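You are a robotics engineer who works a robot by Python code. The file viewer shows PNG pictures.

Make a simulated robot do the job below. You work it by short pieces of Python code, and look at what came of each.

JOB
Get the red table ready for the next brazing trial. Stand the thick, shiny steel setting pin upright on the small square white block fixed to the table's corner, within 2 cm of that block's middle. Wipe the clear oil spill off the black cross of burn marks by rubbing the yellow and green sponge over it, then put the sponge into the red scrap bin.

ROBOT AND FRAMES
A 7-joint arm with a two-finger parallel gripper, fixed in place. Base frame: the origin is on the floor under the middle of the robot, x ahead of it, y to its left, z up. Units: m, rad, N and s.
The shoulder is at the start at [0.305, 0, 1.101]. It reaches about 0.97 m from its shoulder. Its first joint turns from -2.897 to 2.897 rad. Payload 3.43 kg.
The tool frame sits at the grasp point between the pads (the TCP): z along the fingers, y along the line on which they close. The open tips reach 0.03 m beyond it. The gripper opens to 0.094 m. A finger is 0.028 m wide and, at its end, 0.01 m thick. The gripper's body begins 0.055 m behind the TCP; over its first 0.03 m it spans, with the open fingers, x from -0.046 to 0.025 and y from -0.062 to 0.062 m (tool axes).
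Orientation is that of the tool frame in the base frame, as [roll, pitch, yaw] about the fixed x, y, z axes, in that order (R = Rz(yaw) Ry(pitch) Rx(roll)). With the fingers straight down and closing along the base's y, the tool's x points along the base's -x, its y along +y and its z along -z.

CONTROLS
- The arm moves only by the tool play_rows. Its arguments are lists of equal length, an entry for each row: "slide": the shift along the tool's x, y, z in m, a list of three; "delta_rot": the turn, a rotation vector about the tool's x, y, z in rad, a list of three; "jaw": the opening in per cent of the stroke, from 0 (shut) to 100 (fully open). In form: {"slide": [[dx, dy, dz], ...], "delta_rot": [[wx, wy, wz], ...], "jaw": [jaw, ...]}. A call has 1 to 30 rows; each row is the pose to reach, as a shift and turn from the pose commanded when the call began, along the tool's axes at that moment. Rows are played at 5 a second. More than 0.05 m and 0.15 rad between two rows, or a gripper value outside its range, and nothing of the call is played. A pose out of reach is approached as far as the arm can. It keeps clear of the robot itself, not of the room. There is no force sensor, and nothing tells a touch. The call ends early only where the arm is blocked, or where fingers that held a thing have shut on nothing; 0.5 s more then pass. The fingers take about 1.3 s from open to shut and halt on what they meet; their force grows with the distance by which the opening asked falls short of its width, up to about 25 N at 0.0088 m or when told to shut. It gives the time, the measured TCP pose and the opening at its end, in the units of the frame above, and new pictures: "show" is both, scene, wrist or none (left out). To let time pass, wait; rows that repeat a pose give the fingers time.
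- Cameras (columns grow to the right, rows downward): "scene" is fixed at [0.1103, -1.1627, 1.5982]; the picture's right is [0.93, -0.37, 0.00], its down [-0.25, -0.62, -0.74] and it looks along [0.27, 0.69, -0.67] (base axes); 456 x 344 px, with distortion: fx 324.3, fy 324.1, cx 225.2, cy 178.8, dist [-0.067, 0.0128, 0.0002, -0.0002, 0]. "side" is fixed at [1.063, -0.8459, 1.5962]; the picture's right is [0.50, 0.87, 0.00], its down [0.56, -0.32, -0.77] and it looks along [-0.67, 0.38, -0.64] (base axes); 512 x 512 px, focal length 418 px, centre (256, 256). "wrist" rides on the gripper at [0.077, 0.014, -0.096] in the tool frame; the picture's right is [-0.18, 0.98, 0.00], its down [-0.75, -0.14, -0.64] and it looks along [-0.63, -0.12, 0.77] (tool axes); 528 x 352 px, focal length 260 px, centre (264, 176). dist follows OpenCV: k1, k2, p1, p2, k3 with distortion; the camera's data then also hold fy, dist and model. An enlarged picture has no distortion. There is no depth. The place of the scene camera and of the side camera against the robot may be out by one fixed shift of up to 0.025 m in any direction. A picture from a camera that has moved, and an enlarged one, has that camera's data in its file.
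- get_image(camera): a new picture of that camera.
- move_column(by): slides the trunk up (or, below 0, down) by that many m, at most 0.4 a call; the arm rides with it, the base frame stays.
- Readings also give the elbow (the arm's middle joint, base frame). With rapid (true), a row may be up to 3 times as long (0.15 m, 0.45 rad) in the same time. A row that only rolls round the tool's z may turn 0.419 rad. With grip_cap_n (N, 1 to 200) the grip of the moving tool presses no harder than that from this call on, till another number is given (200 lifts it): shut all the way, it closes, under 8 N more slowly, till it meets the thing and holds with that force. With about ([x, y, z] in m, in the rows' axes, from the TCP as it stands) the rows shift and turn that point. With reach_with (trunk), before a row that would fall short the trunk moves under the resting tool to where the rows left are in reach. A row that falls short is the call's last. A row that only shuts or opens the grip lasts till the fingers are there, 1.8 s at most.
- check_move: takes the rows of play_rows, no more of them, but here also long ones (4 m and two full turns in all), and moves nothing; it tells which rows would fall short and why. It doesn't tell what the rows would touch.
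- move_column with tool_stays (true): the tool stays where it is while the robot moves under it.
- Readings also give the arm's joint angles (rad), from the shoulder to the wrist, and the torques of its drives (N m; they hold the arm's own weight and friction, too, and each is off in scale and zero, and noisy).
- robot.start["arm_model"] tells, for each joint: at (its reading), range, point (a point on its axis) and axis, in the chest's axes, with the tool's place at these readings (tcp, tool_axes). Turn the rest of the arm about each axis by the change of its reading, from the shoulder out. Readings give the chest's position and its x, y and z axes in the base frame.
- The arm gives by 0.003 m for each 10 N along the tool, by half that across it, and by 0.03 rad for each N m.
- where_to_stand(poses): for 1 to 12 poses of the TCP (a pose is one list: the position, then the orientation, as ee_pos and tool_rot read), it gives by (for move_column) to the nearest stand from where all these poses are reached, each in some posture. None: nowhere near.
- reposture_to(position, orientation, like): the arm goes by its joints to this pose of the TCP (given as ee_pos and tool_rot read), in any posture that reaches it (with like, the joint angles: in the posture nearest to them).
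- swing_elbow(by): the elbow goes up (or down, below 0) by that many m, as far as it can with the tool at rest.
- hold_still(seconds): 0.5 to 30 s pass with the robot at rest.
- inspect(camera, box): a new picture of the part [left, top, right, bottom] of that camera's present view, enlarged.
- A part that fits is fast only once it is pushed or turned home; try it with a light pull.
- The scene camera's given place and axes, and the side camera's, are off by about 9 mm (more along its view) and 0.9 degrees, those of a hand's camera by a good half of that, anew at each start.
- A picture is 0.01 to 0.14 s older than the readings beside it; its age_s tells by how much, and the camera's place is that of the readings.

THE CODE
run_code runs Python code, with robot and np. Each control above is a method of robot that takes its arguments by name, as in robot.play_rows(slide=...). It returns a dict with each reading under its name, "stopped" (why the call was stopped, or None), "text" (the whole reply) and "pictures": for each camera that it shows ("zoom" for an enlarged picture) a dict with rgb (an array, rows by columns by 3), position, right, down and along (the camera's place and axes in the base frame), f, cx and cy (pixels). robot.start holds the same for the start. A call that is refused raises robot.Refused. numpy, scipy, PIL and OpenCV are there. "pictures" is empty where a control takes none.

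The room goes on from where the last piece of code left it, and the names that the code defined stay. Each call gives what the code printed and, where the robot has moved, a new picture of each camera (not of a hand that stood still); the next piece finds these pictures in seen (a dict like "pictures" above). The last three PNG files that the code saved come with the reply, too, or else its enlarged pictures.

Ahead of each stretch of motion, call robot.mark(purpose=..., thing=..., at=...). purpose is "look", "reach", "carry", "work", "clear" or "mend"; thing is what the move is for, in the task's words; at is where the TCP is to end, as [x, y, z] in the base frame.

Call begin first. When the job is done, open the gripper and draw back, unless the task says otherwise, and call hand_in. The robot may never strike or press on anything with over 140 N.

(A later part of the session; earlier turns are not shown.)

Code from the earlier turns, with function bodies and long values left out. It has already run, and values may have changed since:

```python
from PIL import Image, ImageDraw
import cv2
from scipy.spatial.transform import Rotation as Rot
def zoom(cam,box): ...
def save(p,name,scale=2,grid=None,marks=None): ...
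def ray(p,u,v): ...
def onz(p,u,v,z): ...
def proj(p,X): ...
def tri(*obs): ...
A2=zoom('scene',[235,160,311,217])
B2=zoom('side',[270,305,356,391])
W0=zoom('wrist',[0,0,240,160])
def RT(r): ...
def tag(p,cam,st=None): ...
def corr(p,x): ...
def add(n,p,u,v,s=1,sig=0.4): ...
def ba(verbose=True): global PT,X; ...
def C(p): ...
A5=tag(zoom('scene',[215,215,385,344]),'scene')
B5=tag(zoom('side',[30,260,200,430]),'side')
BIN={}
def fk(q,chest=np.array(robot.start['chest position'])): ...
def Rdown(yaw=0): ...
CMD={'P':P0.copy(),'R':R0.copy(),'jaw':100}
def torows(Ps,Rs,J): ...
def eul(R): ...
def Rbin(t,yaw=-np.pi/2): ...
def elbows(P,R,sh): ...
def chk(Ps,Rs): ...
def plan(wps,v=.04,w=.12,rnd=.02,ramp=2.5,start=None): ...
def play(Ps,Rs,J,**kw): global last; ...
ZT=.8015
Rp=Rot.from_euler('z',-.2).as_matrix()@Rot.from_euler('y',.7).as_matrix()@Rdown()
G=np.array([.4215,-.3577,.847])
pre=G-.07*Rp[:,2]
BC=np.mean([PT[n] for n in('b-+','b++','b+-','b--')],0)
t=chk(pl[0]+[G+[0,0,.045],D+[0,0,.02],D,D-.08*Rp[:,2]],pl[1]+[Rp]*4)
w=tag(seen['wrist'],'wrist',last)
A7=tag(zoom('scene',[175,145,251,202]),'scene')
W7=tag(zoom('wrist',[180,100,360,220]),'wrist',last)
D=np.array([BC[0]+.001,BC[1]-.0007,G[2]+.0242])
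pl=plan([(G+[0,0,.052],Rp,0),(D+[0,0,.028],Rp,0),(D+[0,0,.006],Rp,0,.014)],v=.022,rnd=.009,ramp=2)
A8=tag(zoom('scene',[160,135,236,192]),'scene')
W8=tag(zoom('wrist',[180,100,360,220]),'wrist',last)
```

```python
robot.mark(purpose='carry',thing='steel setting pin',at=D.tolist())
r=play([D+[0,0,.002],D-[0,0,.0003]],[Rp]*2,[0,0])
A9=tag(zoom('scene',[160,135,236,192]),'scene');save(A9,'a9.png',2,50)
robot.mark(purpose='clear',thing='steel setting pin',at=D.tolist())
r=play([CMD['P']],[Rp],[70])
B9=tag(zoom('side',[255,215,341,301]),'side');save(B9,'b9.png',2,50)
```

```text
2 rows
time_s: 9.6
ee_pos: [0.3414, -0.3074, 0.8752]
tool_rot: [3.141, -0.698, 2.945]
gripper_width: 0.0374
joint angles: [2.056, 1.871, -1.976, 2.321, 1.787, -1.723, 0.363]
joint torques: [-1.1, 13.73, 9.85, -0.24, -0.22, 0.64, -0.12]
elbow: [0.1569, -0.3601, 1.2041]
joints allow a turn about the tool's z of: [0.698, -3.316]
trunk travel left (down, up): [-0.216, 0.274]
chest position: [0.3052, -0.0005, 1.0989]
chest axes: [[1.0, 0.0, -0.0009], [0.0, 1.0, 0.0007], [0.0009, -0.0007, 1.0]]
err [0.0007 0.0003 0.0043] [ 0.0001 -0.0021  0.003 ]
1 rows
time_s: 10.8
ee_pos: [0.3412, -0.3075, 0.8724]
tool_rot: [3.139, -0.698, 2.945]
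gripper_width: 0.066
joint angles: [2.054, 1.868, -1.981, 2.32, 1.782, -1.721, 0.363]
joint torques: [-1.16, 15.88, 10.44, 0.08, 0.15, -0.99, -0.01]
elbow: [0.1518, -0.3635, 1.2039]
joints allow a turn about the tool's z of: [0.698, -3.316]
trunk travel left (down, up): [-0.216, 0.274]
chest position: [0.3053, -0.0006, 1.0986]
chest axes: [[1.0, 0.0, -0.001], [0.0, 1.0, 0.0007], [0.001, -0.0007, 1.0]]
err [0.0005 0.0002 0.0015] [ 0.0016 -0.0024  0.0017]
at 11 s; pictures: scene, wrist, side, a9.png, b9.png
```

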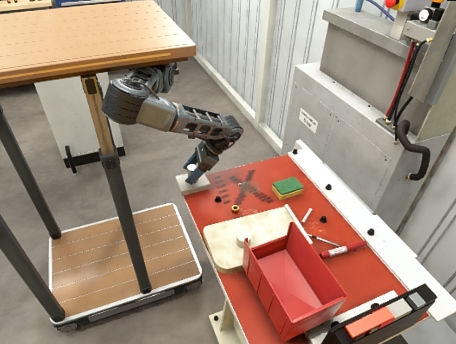

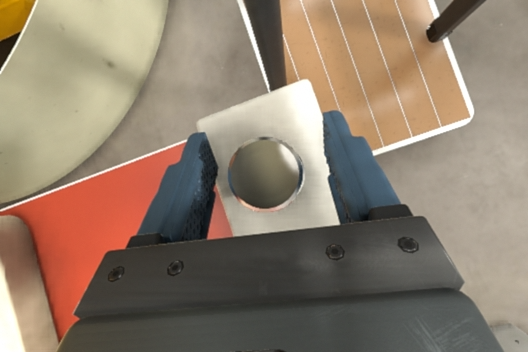

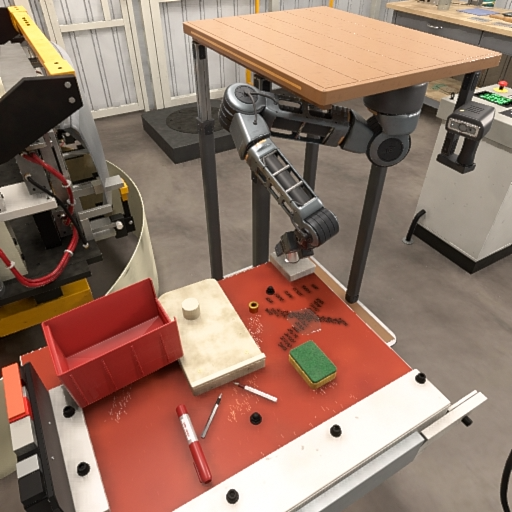

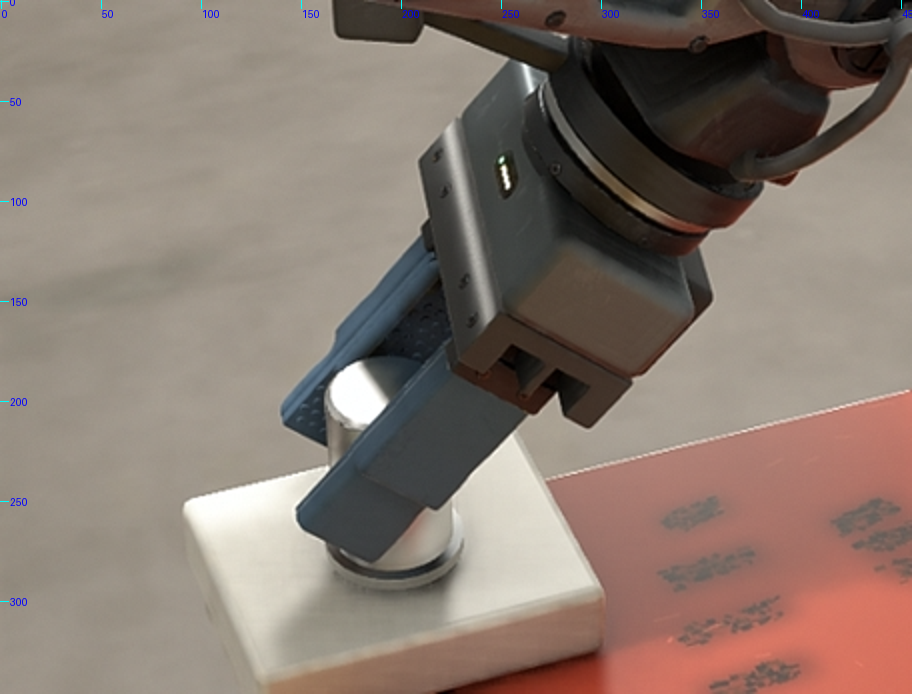

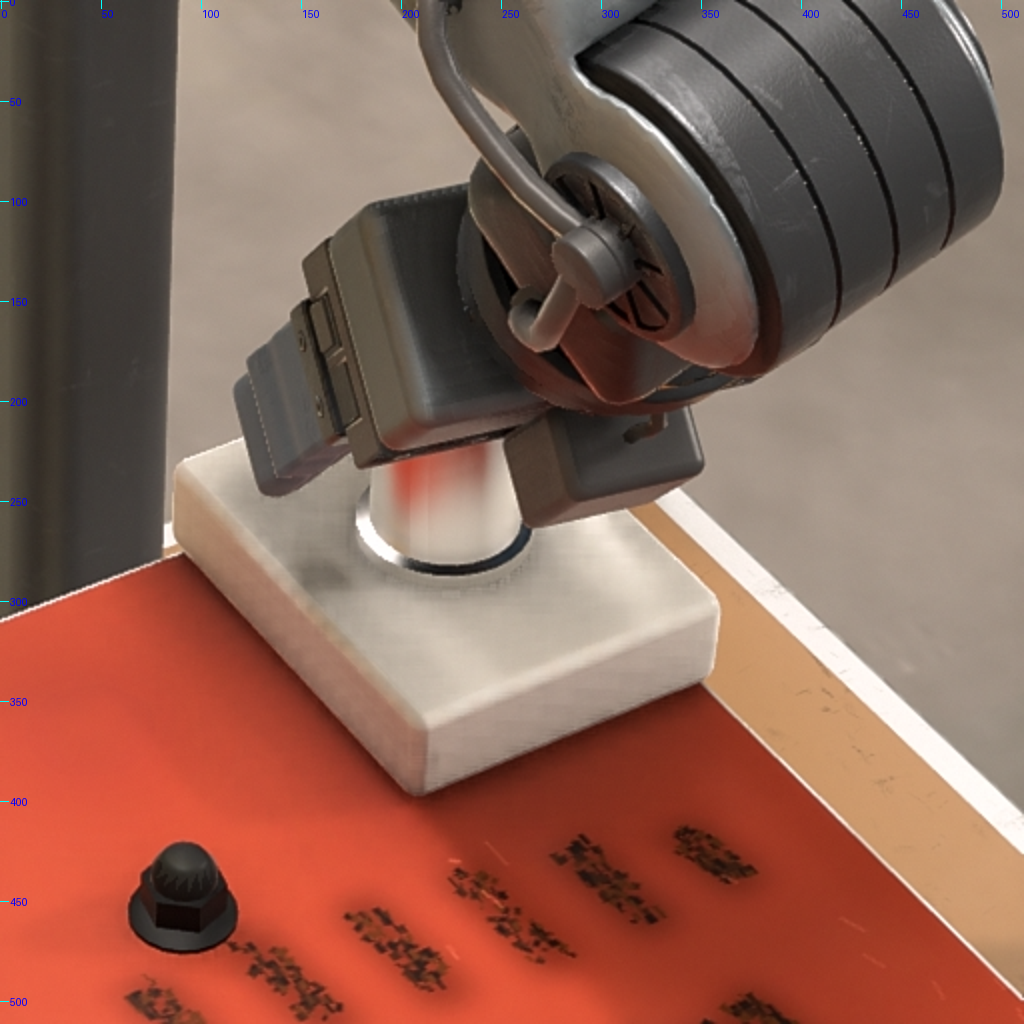

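```python
def ortho(p,z,x0=.38,x1=.74,y0=-.56,y1=-.26,res=.0004):
    q=C(p);xs=np.arange(x0,x1,res);ys=np.arange(y1,y0,-res)
    Xg,Yg=np.meshgrid(xs,ys);Pw=np.stack([Xg,Yg,np.full_like(Xg,z)],-1)-q['position']
    d=Pw@q['along'];u=q['cx']+q['f']*(Pw@q['right'])/d-.5;v=q['cy']+q['f']*(Pw@q['down'])/d-.5
    im=Image.fromarray(cv2.remap(p['rgb'],u.astype('f4'),v.astype('f4'),cv2.INTER_CUBIC));dr=ImageDraw.Draw(im)
    for x in np.arange(np.ceil(x0/.02)*.02,x1,.02):
        dr.text(((x-x0)/res-10,2),'%.2f'%x,fill=(255,255,255))
        for y in np.arange(np.ceil(y0/.02)*.02,y1,.02):
            a,b=(x-x0)/res,(y1-y)/res;dr.ellipse([a-1,b-1,a+1,b+1],fill=(0,255,255))
    for y in np.arange(np.ceil(y0/.02)*.02,y1,.02): dr.text((2,(y1-y)/res-5),'%.2f'%y,fill=(255,255,255))
    return im
Ba=tag(zoom('side',[262,296,362,396]),'side');Aa=tag(zoom('scene',[222,160,312,228]),'scene')
ortho(Ba,ZT).save('o1.png');ortho(Ba,.830).save('o2.png');ortho(Aa,.830).save('o3.png')
for a,b,w in [((458,277),(485,421),(392,42)),((712,207),(793,752),(528,305)),((815,325),(535,905),(395,335)),((555,408),(238,550),(237,80))]:
    print(*tri((C(A2),a[0]/2,a[1]/2),(C(B2),b[0]/2,b[1]/2),(C(W0),w[0]/2,w[1]/2)))
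```

```text
[ 0.603  -0.4305  0.8307] [0.0011, 0.002, 0.0016]
[ 0.692  -0.4292  0.8319] [0.0011, 0.0013, 0.0008]
[ 0.6932 -0.4873  0.8316] [0.0004, 0.0003, 0.0005]
[ 0.6035 -0.4896  0.8307] [0.0003, 0.0004, 0.0003]
at 11 s; pictures: o1.png, o2.png, o3.png
```

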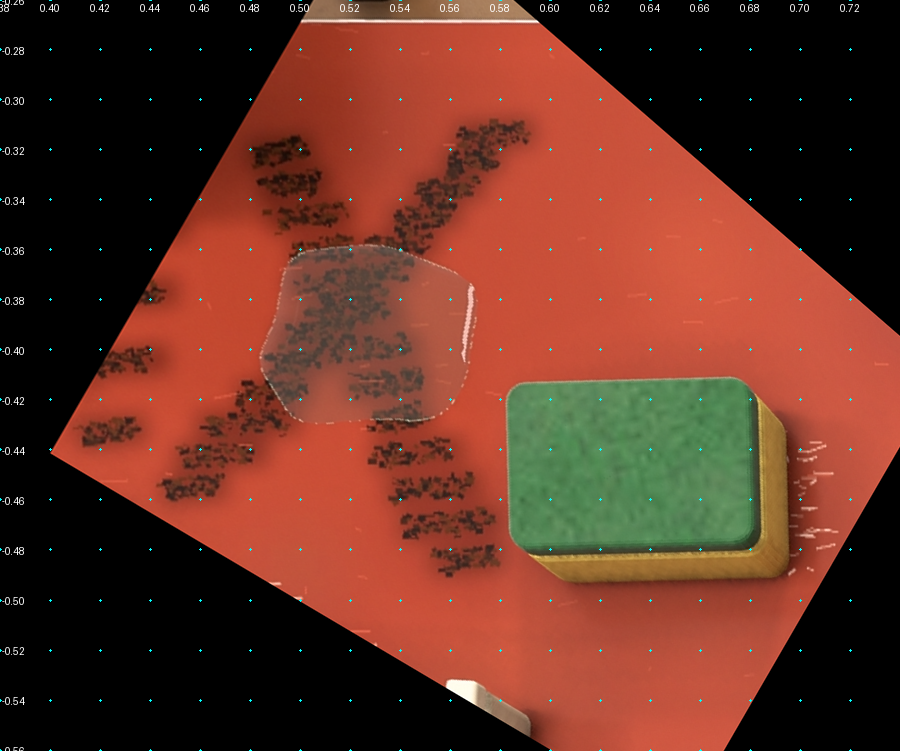

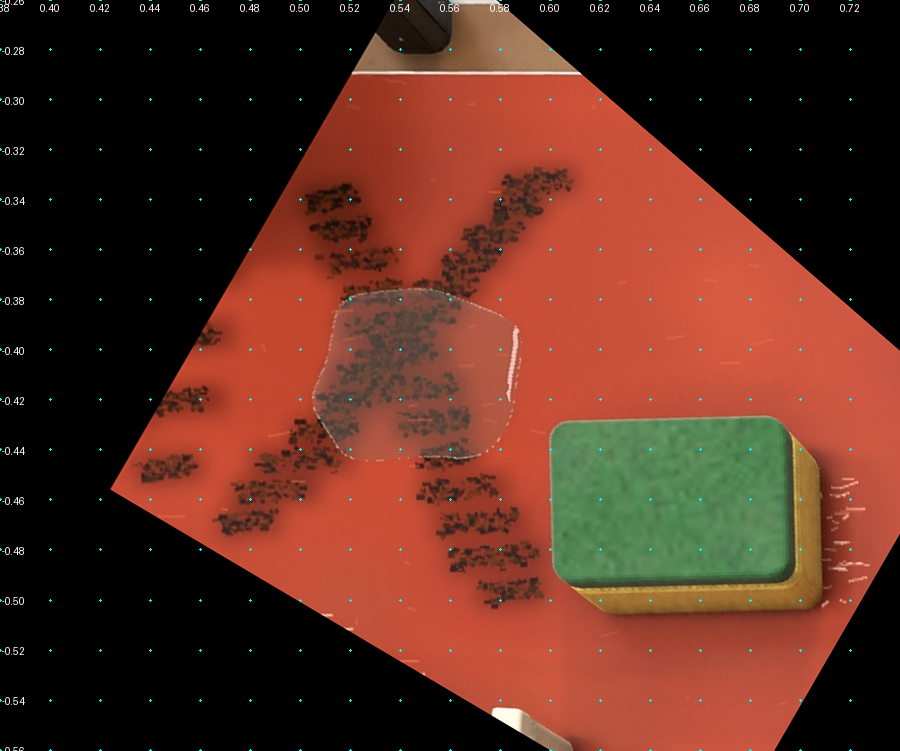

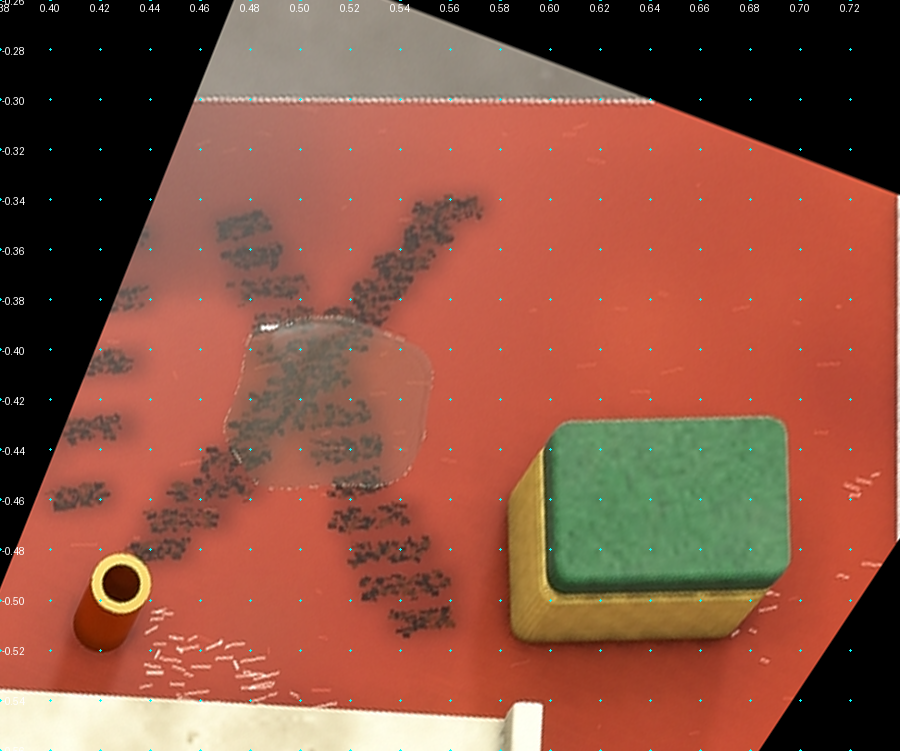

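```python
Rs_=Rdown(.025);GS=np.array([.648,-.4595,.8385])
back=CMD['P']-.075*Rp[:,2]
pl=plan([(back,Rp,70,.03),([.60,-.44,.925],Rs_,100),(GS+[0,0,.05],Rs_,100)],v=.04,rnd=.018,ramp=2)
for p in pl[0]: print(p)
ex=[GS,[.63,-.41,.8385],[.48,-.41,.837],[.48,-.37,.837],[.6,-.37,.837]]
t=chk(pl[0]+ex,pl[1]+[Rs_]*len(ex));print(t)
if t.startswith('every'):
    robot.mark(purpose='reach',thing='yellow and green sponge',at=GS.tolist())
    r=play(*pl)
    w=tag(robot.get_image(camera='wrist')['pictures']['wrist'],'wrist',last);ortho(w,.8305,x0=.5).save('o1.png')
    Aa=tag(zoom('scene',[245,150,335,218]),'scene');ortho(Aa,.830,x0=.5).save('o3.png')
```

```text
[ 0.3451 -0.3086  0.8762]
[ 0.3582 -0.3113  0.8922]
[ 0.3761 -0.3151  0.9131]
[ 0.399  -0.3242  0.9264]
[ 0.43   -0.3416  0.9276]
[ 0.4621 -0.3602  0.9271]
[ 0.4942 -0.3788  0.9266]
[ 0.5264 -0.3974  0.9261]
[ 0.5585 -0.416   0.9256]
[ 0.5903 -0.434   0.9234]
[ 0.6198 -0.448   0.9096]
[ 0.641  -0.4566  0.8938]
[ 0.648  -0.4595  0.8885]
every row is in reach
13 rows
time_s: 13.8
ee_pos: [0.6493, -0.459, 0.8902]
tool_rot: [3.138, 0.0, -3.117]
gripper_width: 0.0918
joint angles: [1.695, 1.653, -1.667, 1.656, 1.648, -1.468, -0.072]
joint torques: [-0.75, 19.85, 15.25, -0.41, -0.22, 0.1, 0.05]
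elbow: [0.2928, -0.4029, 1.1301]
joints allow a turn about the tool's z of: [2.967, -2.793]
trunk travel left (down, up): [-0.216, 0.274]
chest position: [0.3055, -0.0009, 1.0992]
chest axes: [[1.0, -0.0001, -0.0012], [0.0001, 1.0, 0.001], [0.0012, -0.001, 1.0]]
err [0.0013 0.0005 0.0017] [ 0.0036  0.0001 -0.0004]
at 14 s; pictures: scene, wrist, side, o1.png, o3.png
```

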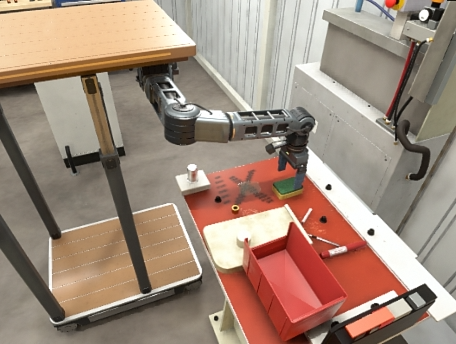

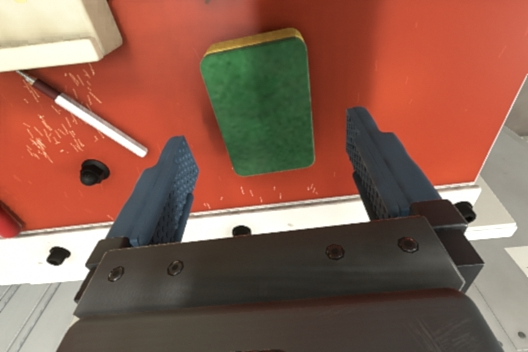

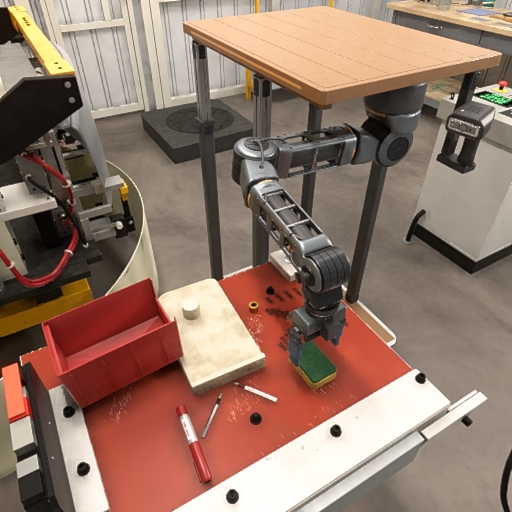

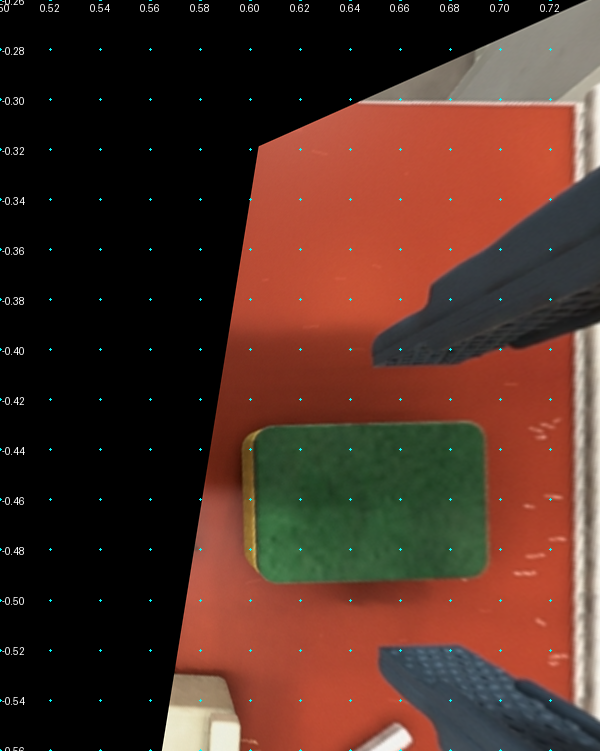

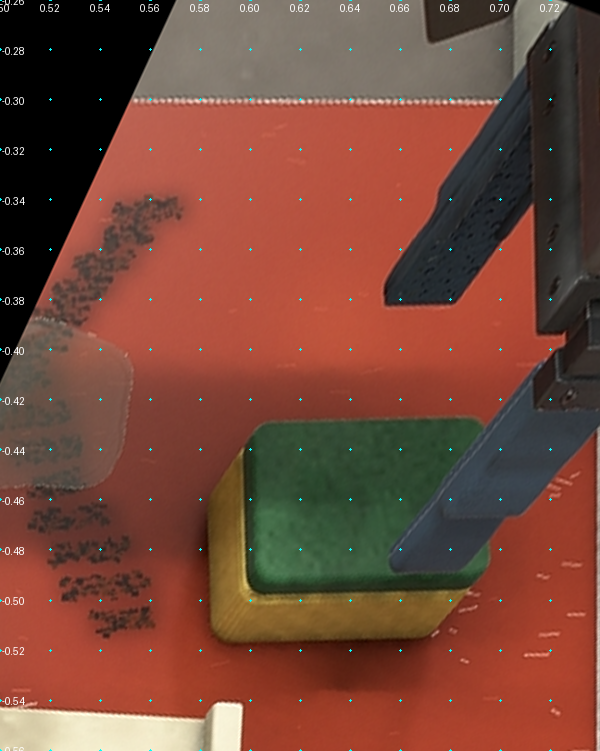

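```python
GS=np.array([.647,-.4607,.8395])
pl=plan([(GS,Rs_,100)],v=.025,ramp=2)
robot.mark(purpose='reach',thing='yellow and green sponge',at=GS.tolist())
r=play(pl[0]+[GS],pl[1]+[Rs_],pl[2]+[0])
stS=last
Aa=tag(zoom('scene',[250,150,326,207]),'scene');save(Aa,'a.png',2,50)
Ba=tag(zoom('side',[270,305,356,391]),'side');save(Ba,'b.png',1.5,50)
```

```text
5 rows
time_s: 17.8
ee_pos: [0.6468, -0.4603, 0.8436]
tool_rot: [3.14, 0.0, -3.117]
gripper_width: 0.0239
joint angles: [1.689, 1.593, -1.724, 1.646, 1.583, -1.414, -0.07]
joint torques: [-1.34, 17.99, 12.63, -0.42, -0.09, -0.08, -0.07]
elbow: [0.2959, -0.4058, 1.1015]
joints allow a turn about the tool's z of: [3.142, -2.793]
trunk travel left (down, up): [-0.216, 0.274]
chest position: [0.3054, -0.0007, 1.0988]
chest axes: [[1.0, 0.0, -0.0011], [0.0, 1.0, 0.0008], [0.0011, -0.0008, 1.0]]
err [-0.0002  0.0004  0.0041] [ 0.0016  0.     -0.0004]
at 18 s; pictures: scene, wrist, side, a.png, b.png
```

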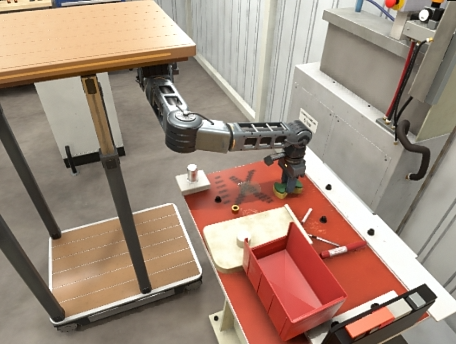

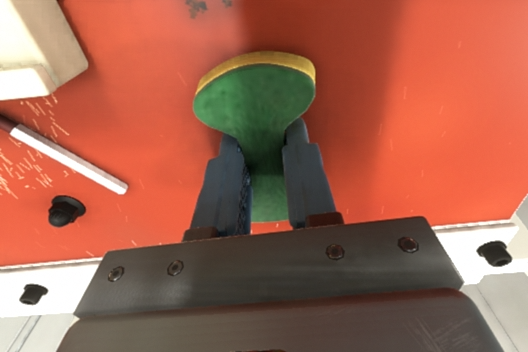

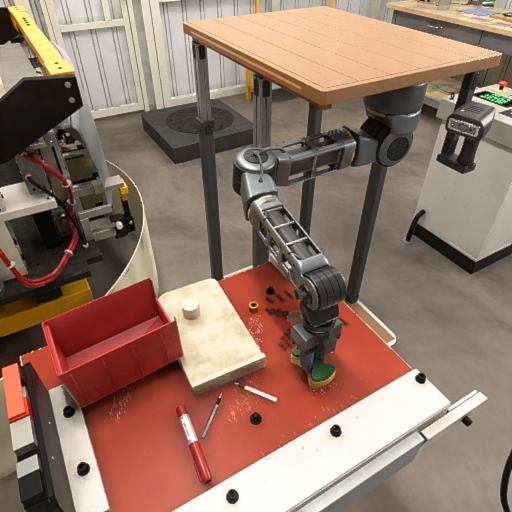

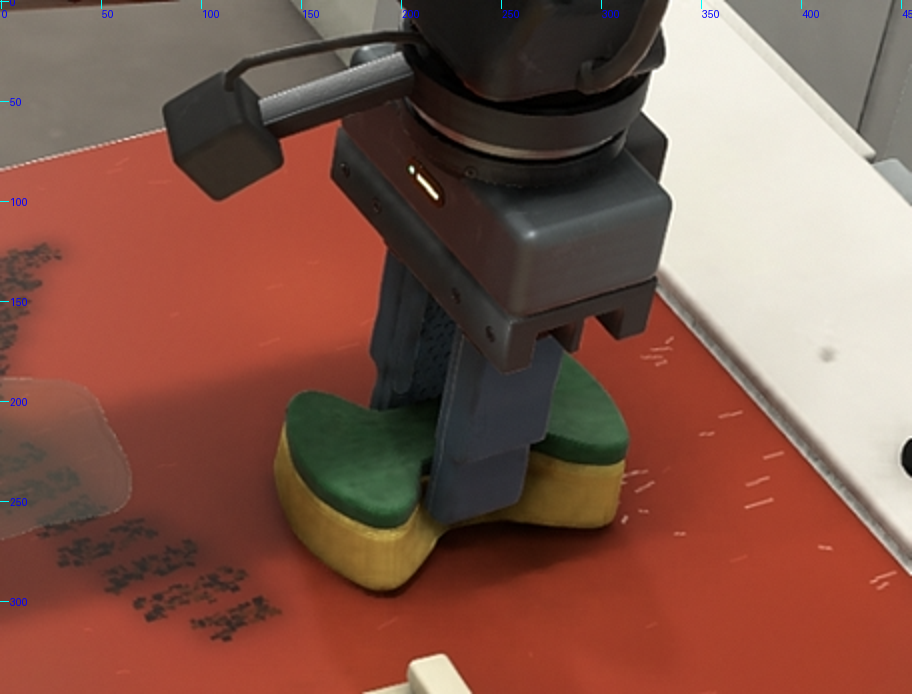

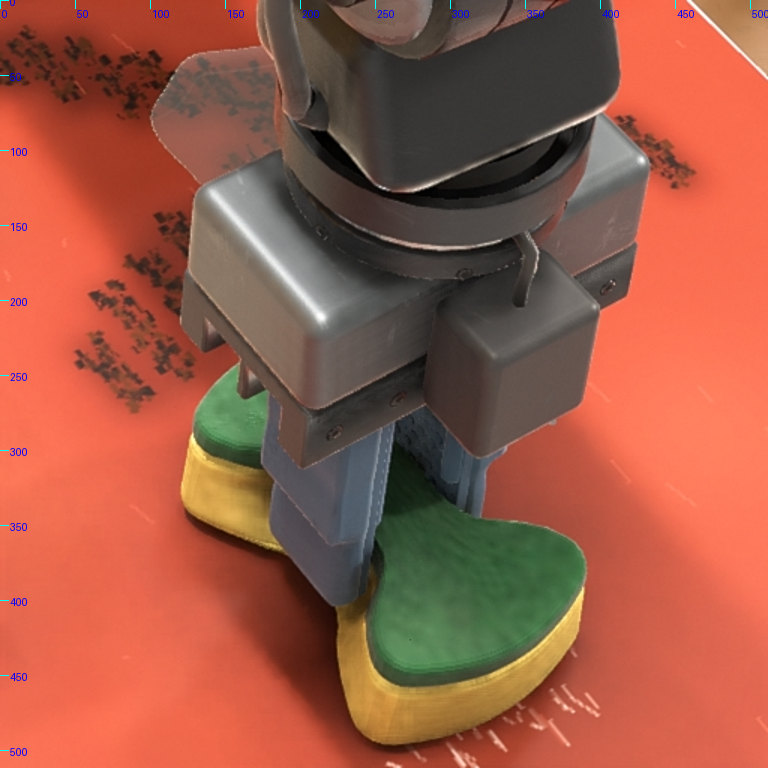

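```python
zw=.8385
pl=plan([([.622,-.412,zw],Rs_,0),([.488,-.412,zw],Rs_,0),([.488,-.375,zw],Rs_,0),([.625,-.375,zw],Rs_,0)],v=.016,rnd=.007,ramp=2)
robot.mark(purpose='work',thing='oil spill on the black cross, with the sponge',at=[.625,-.375,zw])
r=play(*pl)
Aa=tag(zoom('scene',[212,150,302,218]),'scene');save(Aa,'a.png',2,50);ortho(Aa,ZT).save('o3.png')
Ba=tag(zoom('side',[255,280,355,380]),'side');save(Ba,'b.png',1.5,50)
```

```text
25 rows
time_s: 23.1
ee_pos: [0.6265, -0.3739, 0.8421]
tool_rot: [3.139, -0.003, -3.117]
gripper_width: 0.0233
joint angles: [1.747, 1.613, -1.733, 1.943, 1.553, -1.407, 0.169]
joint torques: [-1.86, 16.03, 13.15, 0.19, -0.29, 0.8, 0.0]
elbow: [0.2719, -0.4006, 1.1069]
joints allow a turn about the tool's z of: [2.793, -3.142]
trunk travel left (down, up): [-0.216, 0.274]
chest position: [0.3056, -0.0013, 1.0966]
chest axes: [[1.0, -0.0001, -0.0011], [0.0001, 1.0, 0.0008], [0.0011, -0.0008, 1.0]]
err [0.0015 0.0011 0.0036] [ 0.0025  0.0031 -0.0004]
at 23 s; pictures: scene, wrist, side, a.png, o3.png, b.png
```

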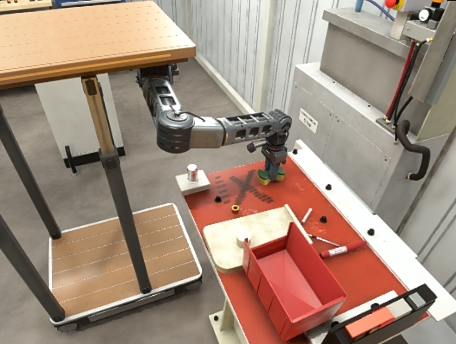

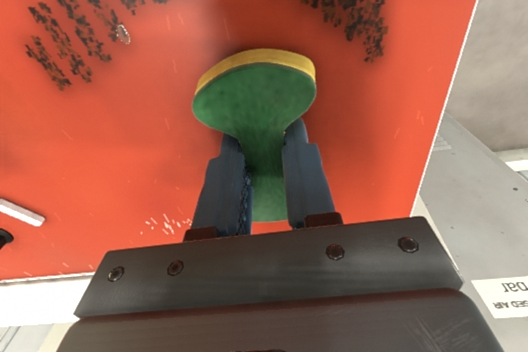

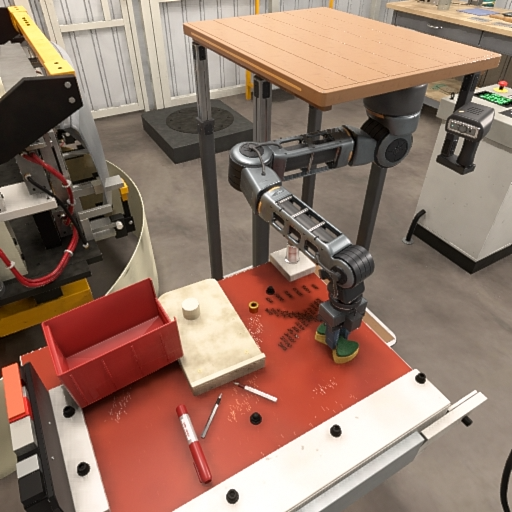

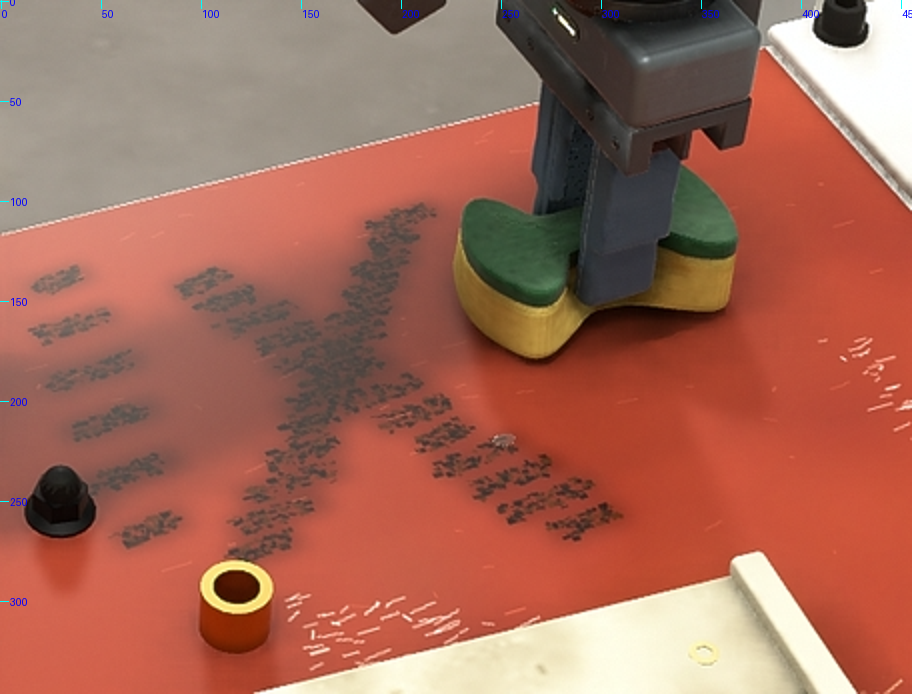

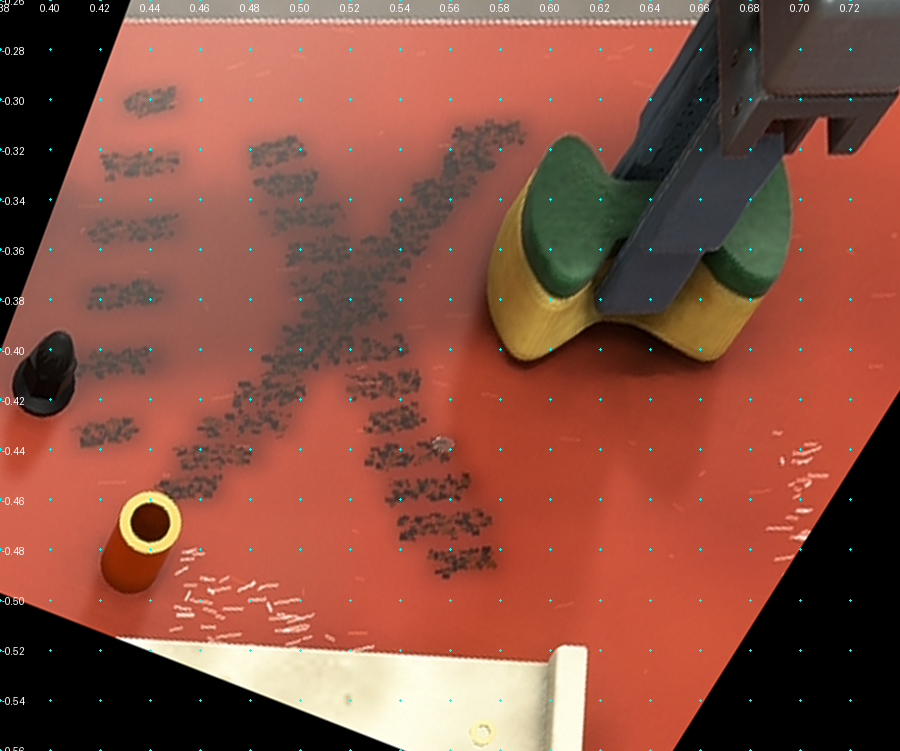

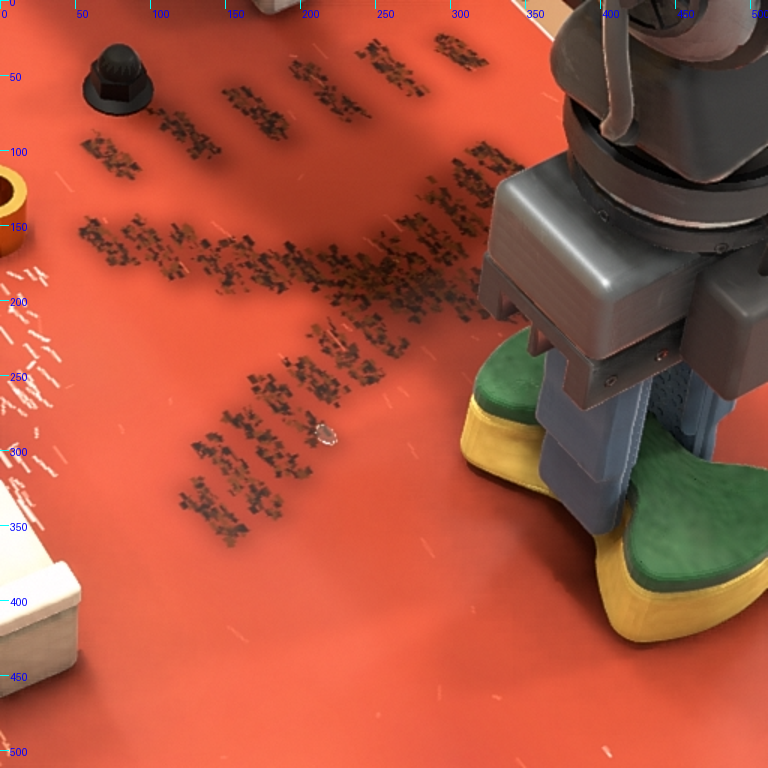

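```python
Aa=tag(zoom('scene',[212,160,288,217]),'scene');save(Aa,'a.png',2.5,50)
Ba=tag(zoom('side',[255,280,341,366]),'side');save(Ba,'b.png',2,50)
Wa=tag(zoom('wrist',[0,0,400,180]),'wrist',last);save(Wa,'w.png',2,50)
```

```text
at 23 s; pictures: a.png, b.png, w.png
```

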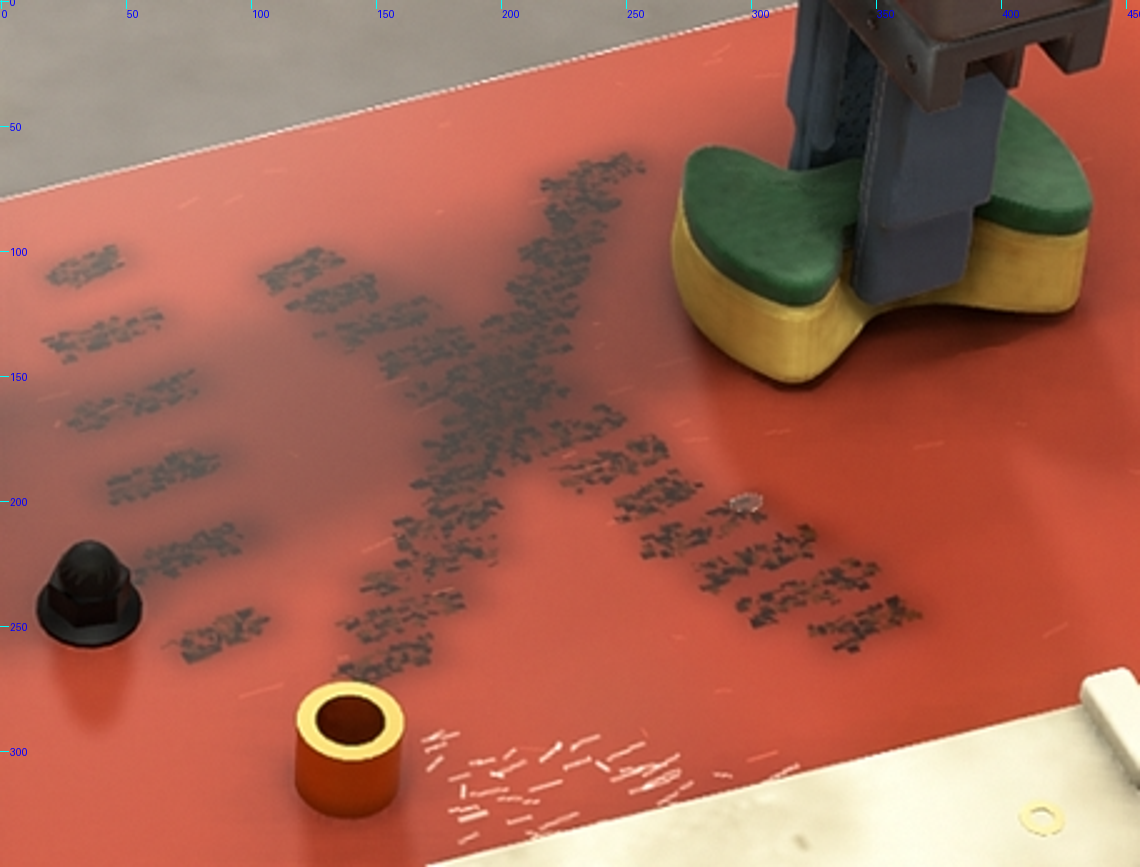

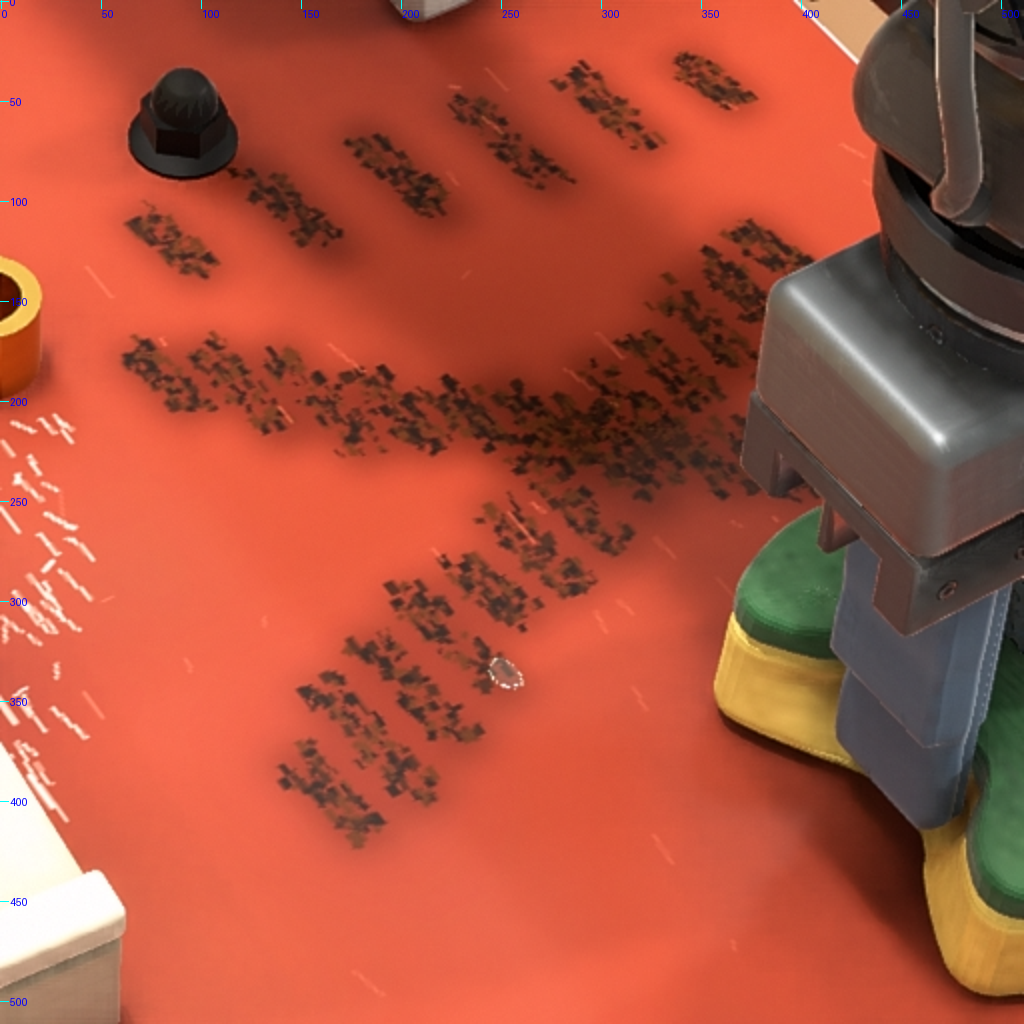

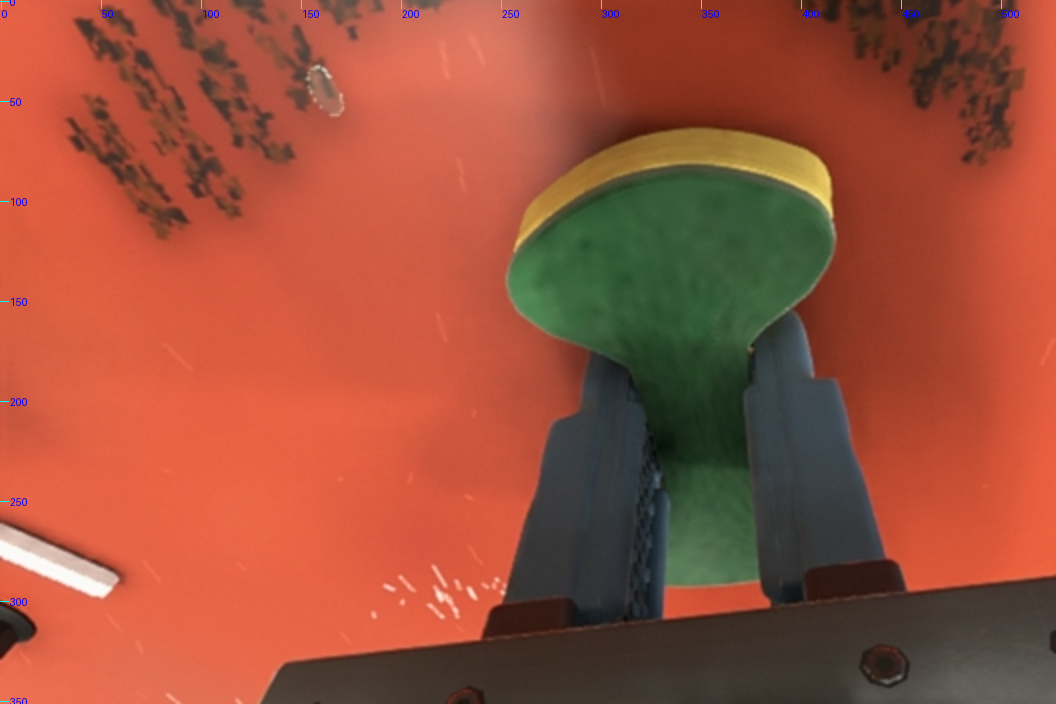

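```python
for n,a,b in [('x-y+',(163,121),(722,110)),('x+y+',(405,37),(879,360)),('x+y-',(697,432),(170,695)),('x-y-',(412,567),(74,380)),('lip x-',(190,178),(760,230))]:
    BIN[n]=tri((C(A5),a[0]/2,a[1]/2),(C(B5),b[0]/2,b[1]/2))[0];print(n,BIN[n])
p1=plan([([.606,-.438,zw],Rs_,0),([.512,-.438,zw],Rs_,0)],v=.016,rnd=.008,ramp=2)
up=np.array([.505,-.475,.94])
p2=plan([([.512,-.438,.87],Rs_,0),(up,Rdown(-.2),0)],v=.035,rnd=.012,ramp=2,start=dict(P=p1[0][-1],R=Rs_,jaw=0))
Rb=Rbin(.3,-np.pi/2+.03)
p3=plan([([.46,-.62,1.035],Rbin(.15,-1.1),0),([.432,-.765,1.025],Rb,0),([.432,-.79,.892],Rb,0)],start=dict(P=up,R=Rdown(-.2),jaw=0))
t=chk(p1[0][::3]+p2[0][::2]+p3[0],p1[1][::3]+p2[1][::2]+p3[1]);print(t)
if t.startswith('every'):
    robot.mark(purpose='work',thing='oil spill on the black cross, with the sponge',at=[.512,-.438,zw])
    r=play(*p1)
    if r and not r['stopped']:
        robot.mark(purpose='carry',thing='yellow and green sponge',at=[.432,-.79,.892])
        r=play(*p2)
    Aa=tag(zoom('scene',[212,152,312,227]),'scene');save(Aa,'a.png',2.5,50)
    Ba=tag(zoom('side',[255,275,375,395]),'side');save(Ba,'b.png',2.2,50)
```

```text
x-y+ [ 0.3584 -0.7074  0.9563]
x+y+ [ 0.4988 -0.7019  0.9536]
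x+y- [ 0.5064 -0.932   0.9426]
x-y- [ 0.3624 -0.9371  0.9434]
lip x- [ 0.375  -0.7083  0.9061]
every row is in reach
12 rows
time_s: 25.8
ee_pos: [0.5111, -0.4369, 0.8426]
tool_rot: [3.141, 0.006, -3.118]
gripper_width: 0.0233
joint angles: [2.026, 1.621, -1.745, 1.974, 1.548, -1.386, -0.079]
joint torques: [-0.63, 16.88, 10.79, -0.08, -0.04, -0.88, -0.07]
elbow: [0.1637, -0.377, 1.113]
joints allow a turn about the tool's z of: [3.142, -2.793]
trunk travel left (down, up): [-0.216, 0.274]
chest position: [0.3071, -0.001, 1.0985]
chest axes: [[1.0, 0.0001, -0.001], [-0.0001, 1.0, 0.0008], [0.001, -0.0008, 1.0]]
err [-0.0009  0.0011  0.0041] [ 0.0007 -0.006  -0.0014]
6 rows
time_s: 27.3
ee_pos: [0.5059, -0.4747, 0.9421]
tool_rot: [3.139, -0.001, 2.945]
gripper_width: 0.0228
joint angles: [2.04, 1.756, -1.606, 1.866, 1.74, -1.482, 0.012]
joint torques: [-1.68, 17.89, 14.67, -0.86, -0.2, 0.01, -0.01]
elbow: [0.1611, -0.3681, 1.1754]
joints allow a turn about the tool's z of: [2.094, -2.967]
trunk travel left (down, up): [-0.216, 0.274]
chest position: [0.3071, -0.0012, 1.0987]
chest axes: [[1.0, 0.0001, -0.001], [-0.0001, 1.0, 0.0009], [0.001, -0.0009, 1.0]]
err [0.0009 0.0003 0.0021] [0.0027 0.0005 0.0034]
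at 27 s; pictures: scene, wrist, side, a.png, b.png
```

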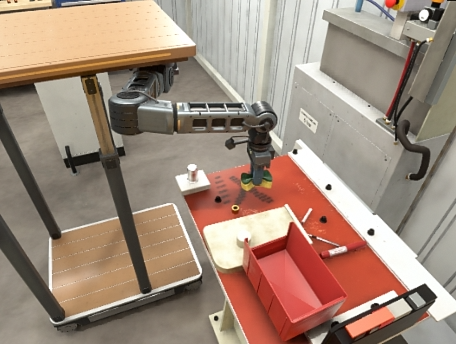

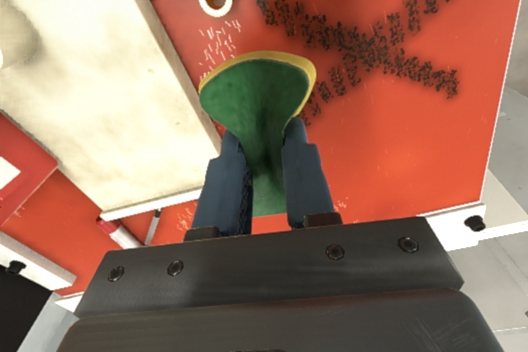

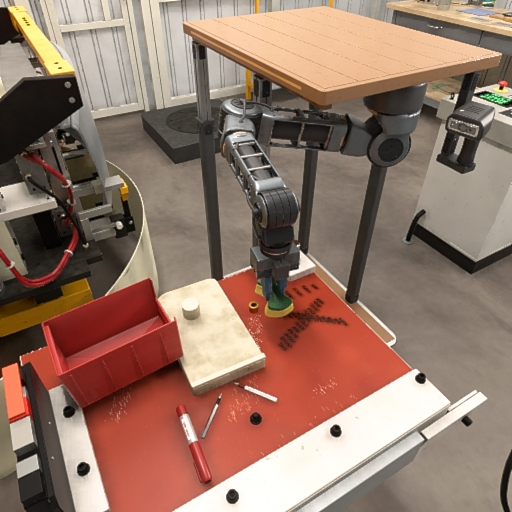

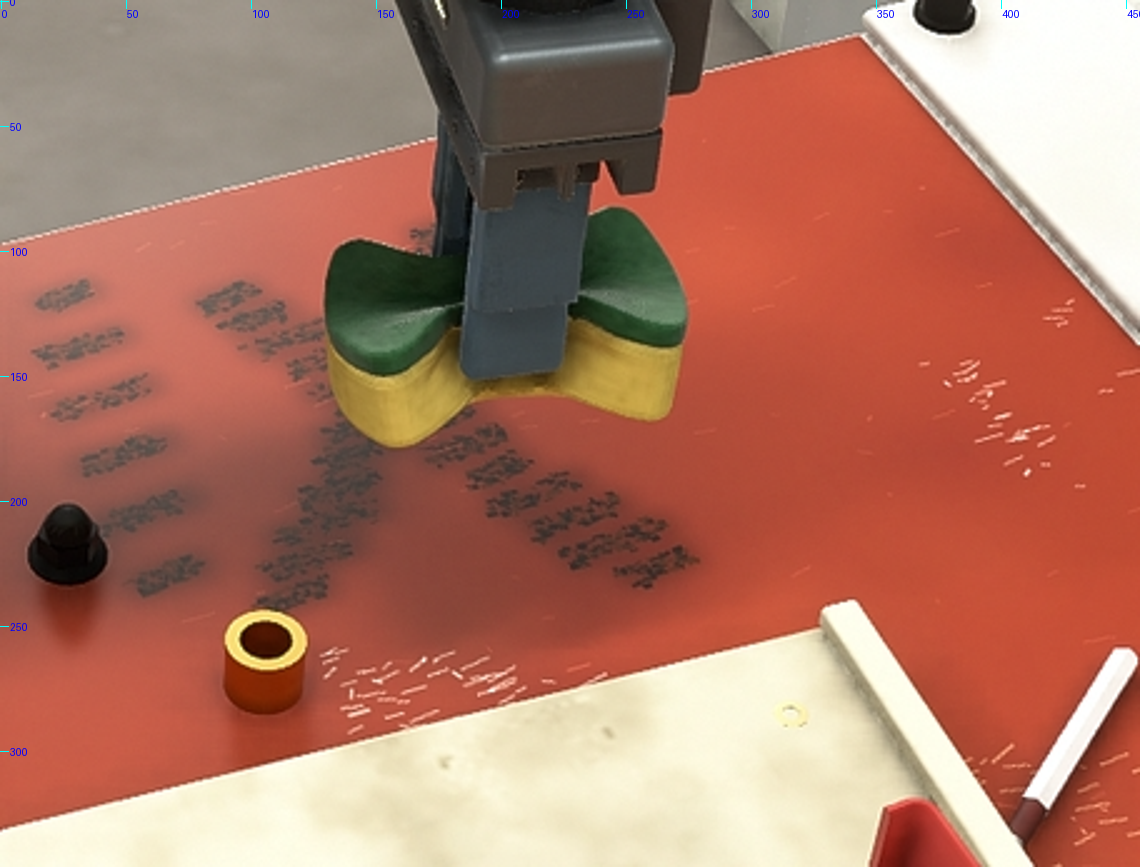

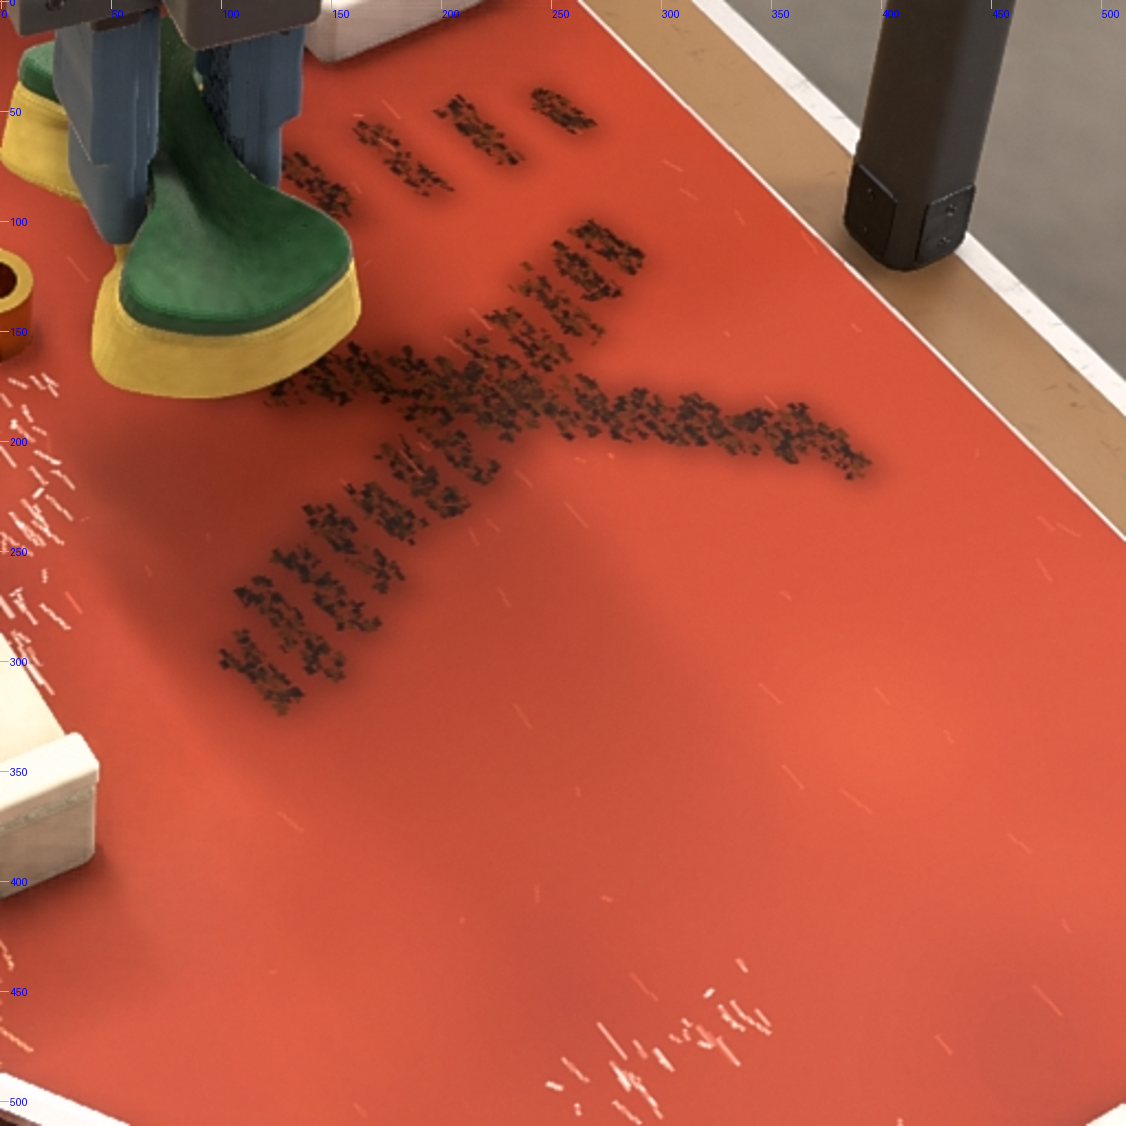

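```python
p3=plan([([.46,-.62,1.03],Rbin(.15,-1.1),0),([.431,-.77,1.015],Rb,0)],v=.04,w=.14,rnd=.03,ramp=2)
robot.mark(purpose='carry',thing='yellow and green sponge',at=[.431,-.79,.892])
r=play(*p3)
w=tag(robot.get_image(camera='wrist')['pictures']['wrist'],'wrist',last)
save(w,'w.png',2,50,marks=[proj(C(w),BIN[a]*t+BIN[b]*(1-t)) for a,b in(('x-y+','x-y-'),('x+y+','x+y-')) for t in np.linspace(0,1,9)])
Ba=tag(zoom('side',[240,235,380,375]),'side');save(Ba,'b.png',2.2,50)
```

```text
13 rows
time_s: 30.4
ee_pos: [0.4314, -0.7681, 1.0161]
tool_rot: [-3.135, 0.303, 1.605]
gripper_width: 0.0227
joint angles: [1.798, 1.784, -1.674, 0.846, 1.623, -1.386, 0.595]
joint torques: [-2.02, 25.25, 10.85, -1.56, -0.28, 0.36, 0.04]
elbow: [0.2544, -0.3927, 1.181]
joints allow a turn about the tool's z of: [2.443, -3.491]
trunk travel left (down, up): [-0.216, 0.274]
chest position: [0.3059, -0.0018, 1.0999]
chest axes: [[1.0, 0.0, -0.001], [0.0, 1.0, 0.0012], [0.001, -0.0012, 1.0]]
err [0.0004 0.0019 0.0011] [-0.0031 -0.0027  0.0036]
at 31 s; pictures: scene, wrist, side, w.png, b.png
```

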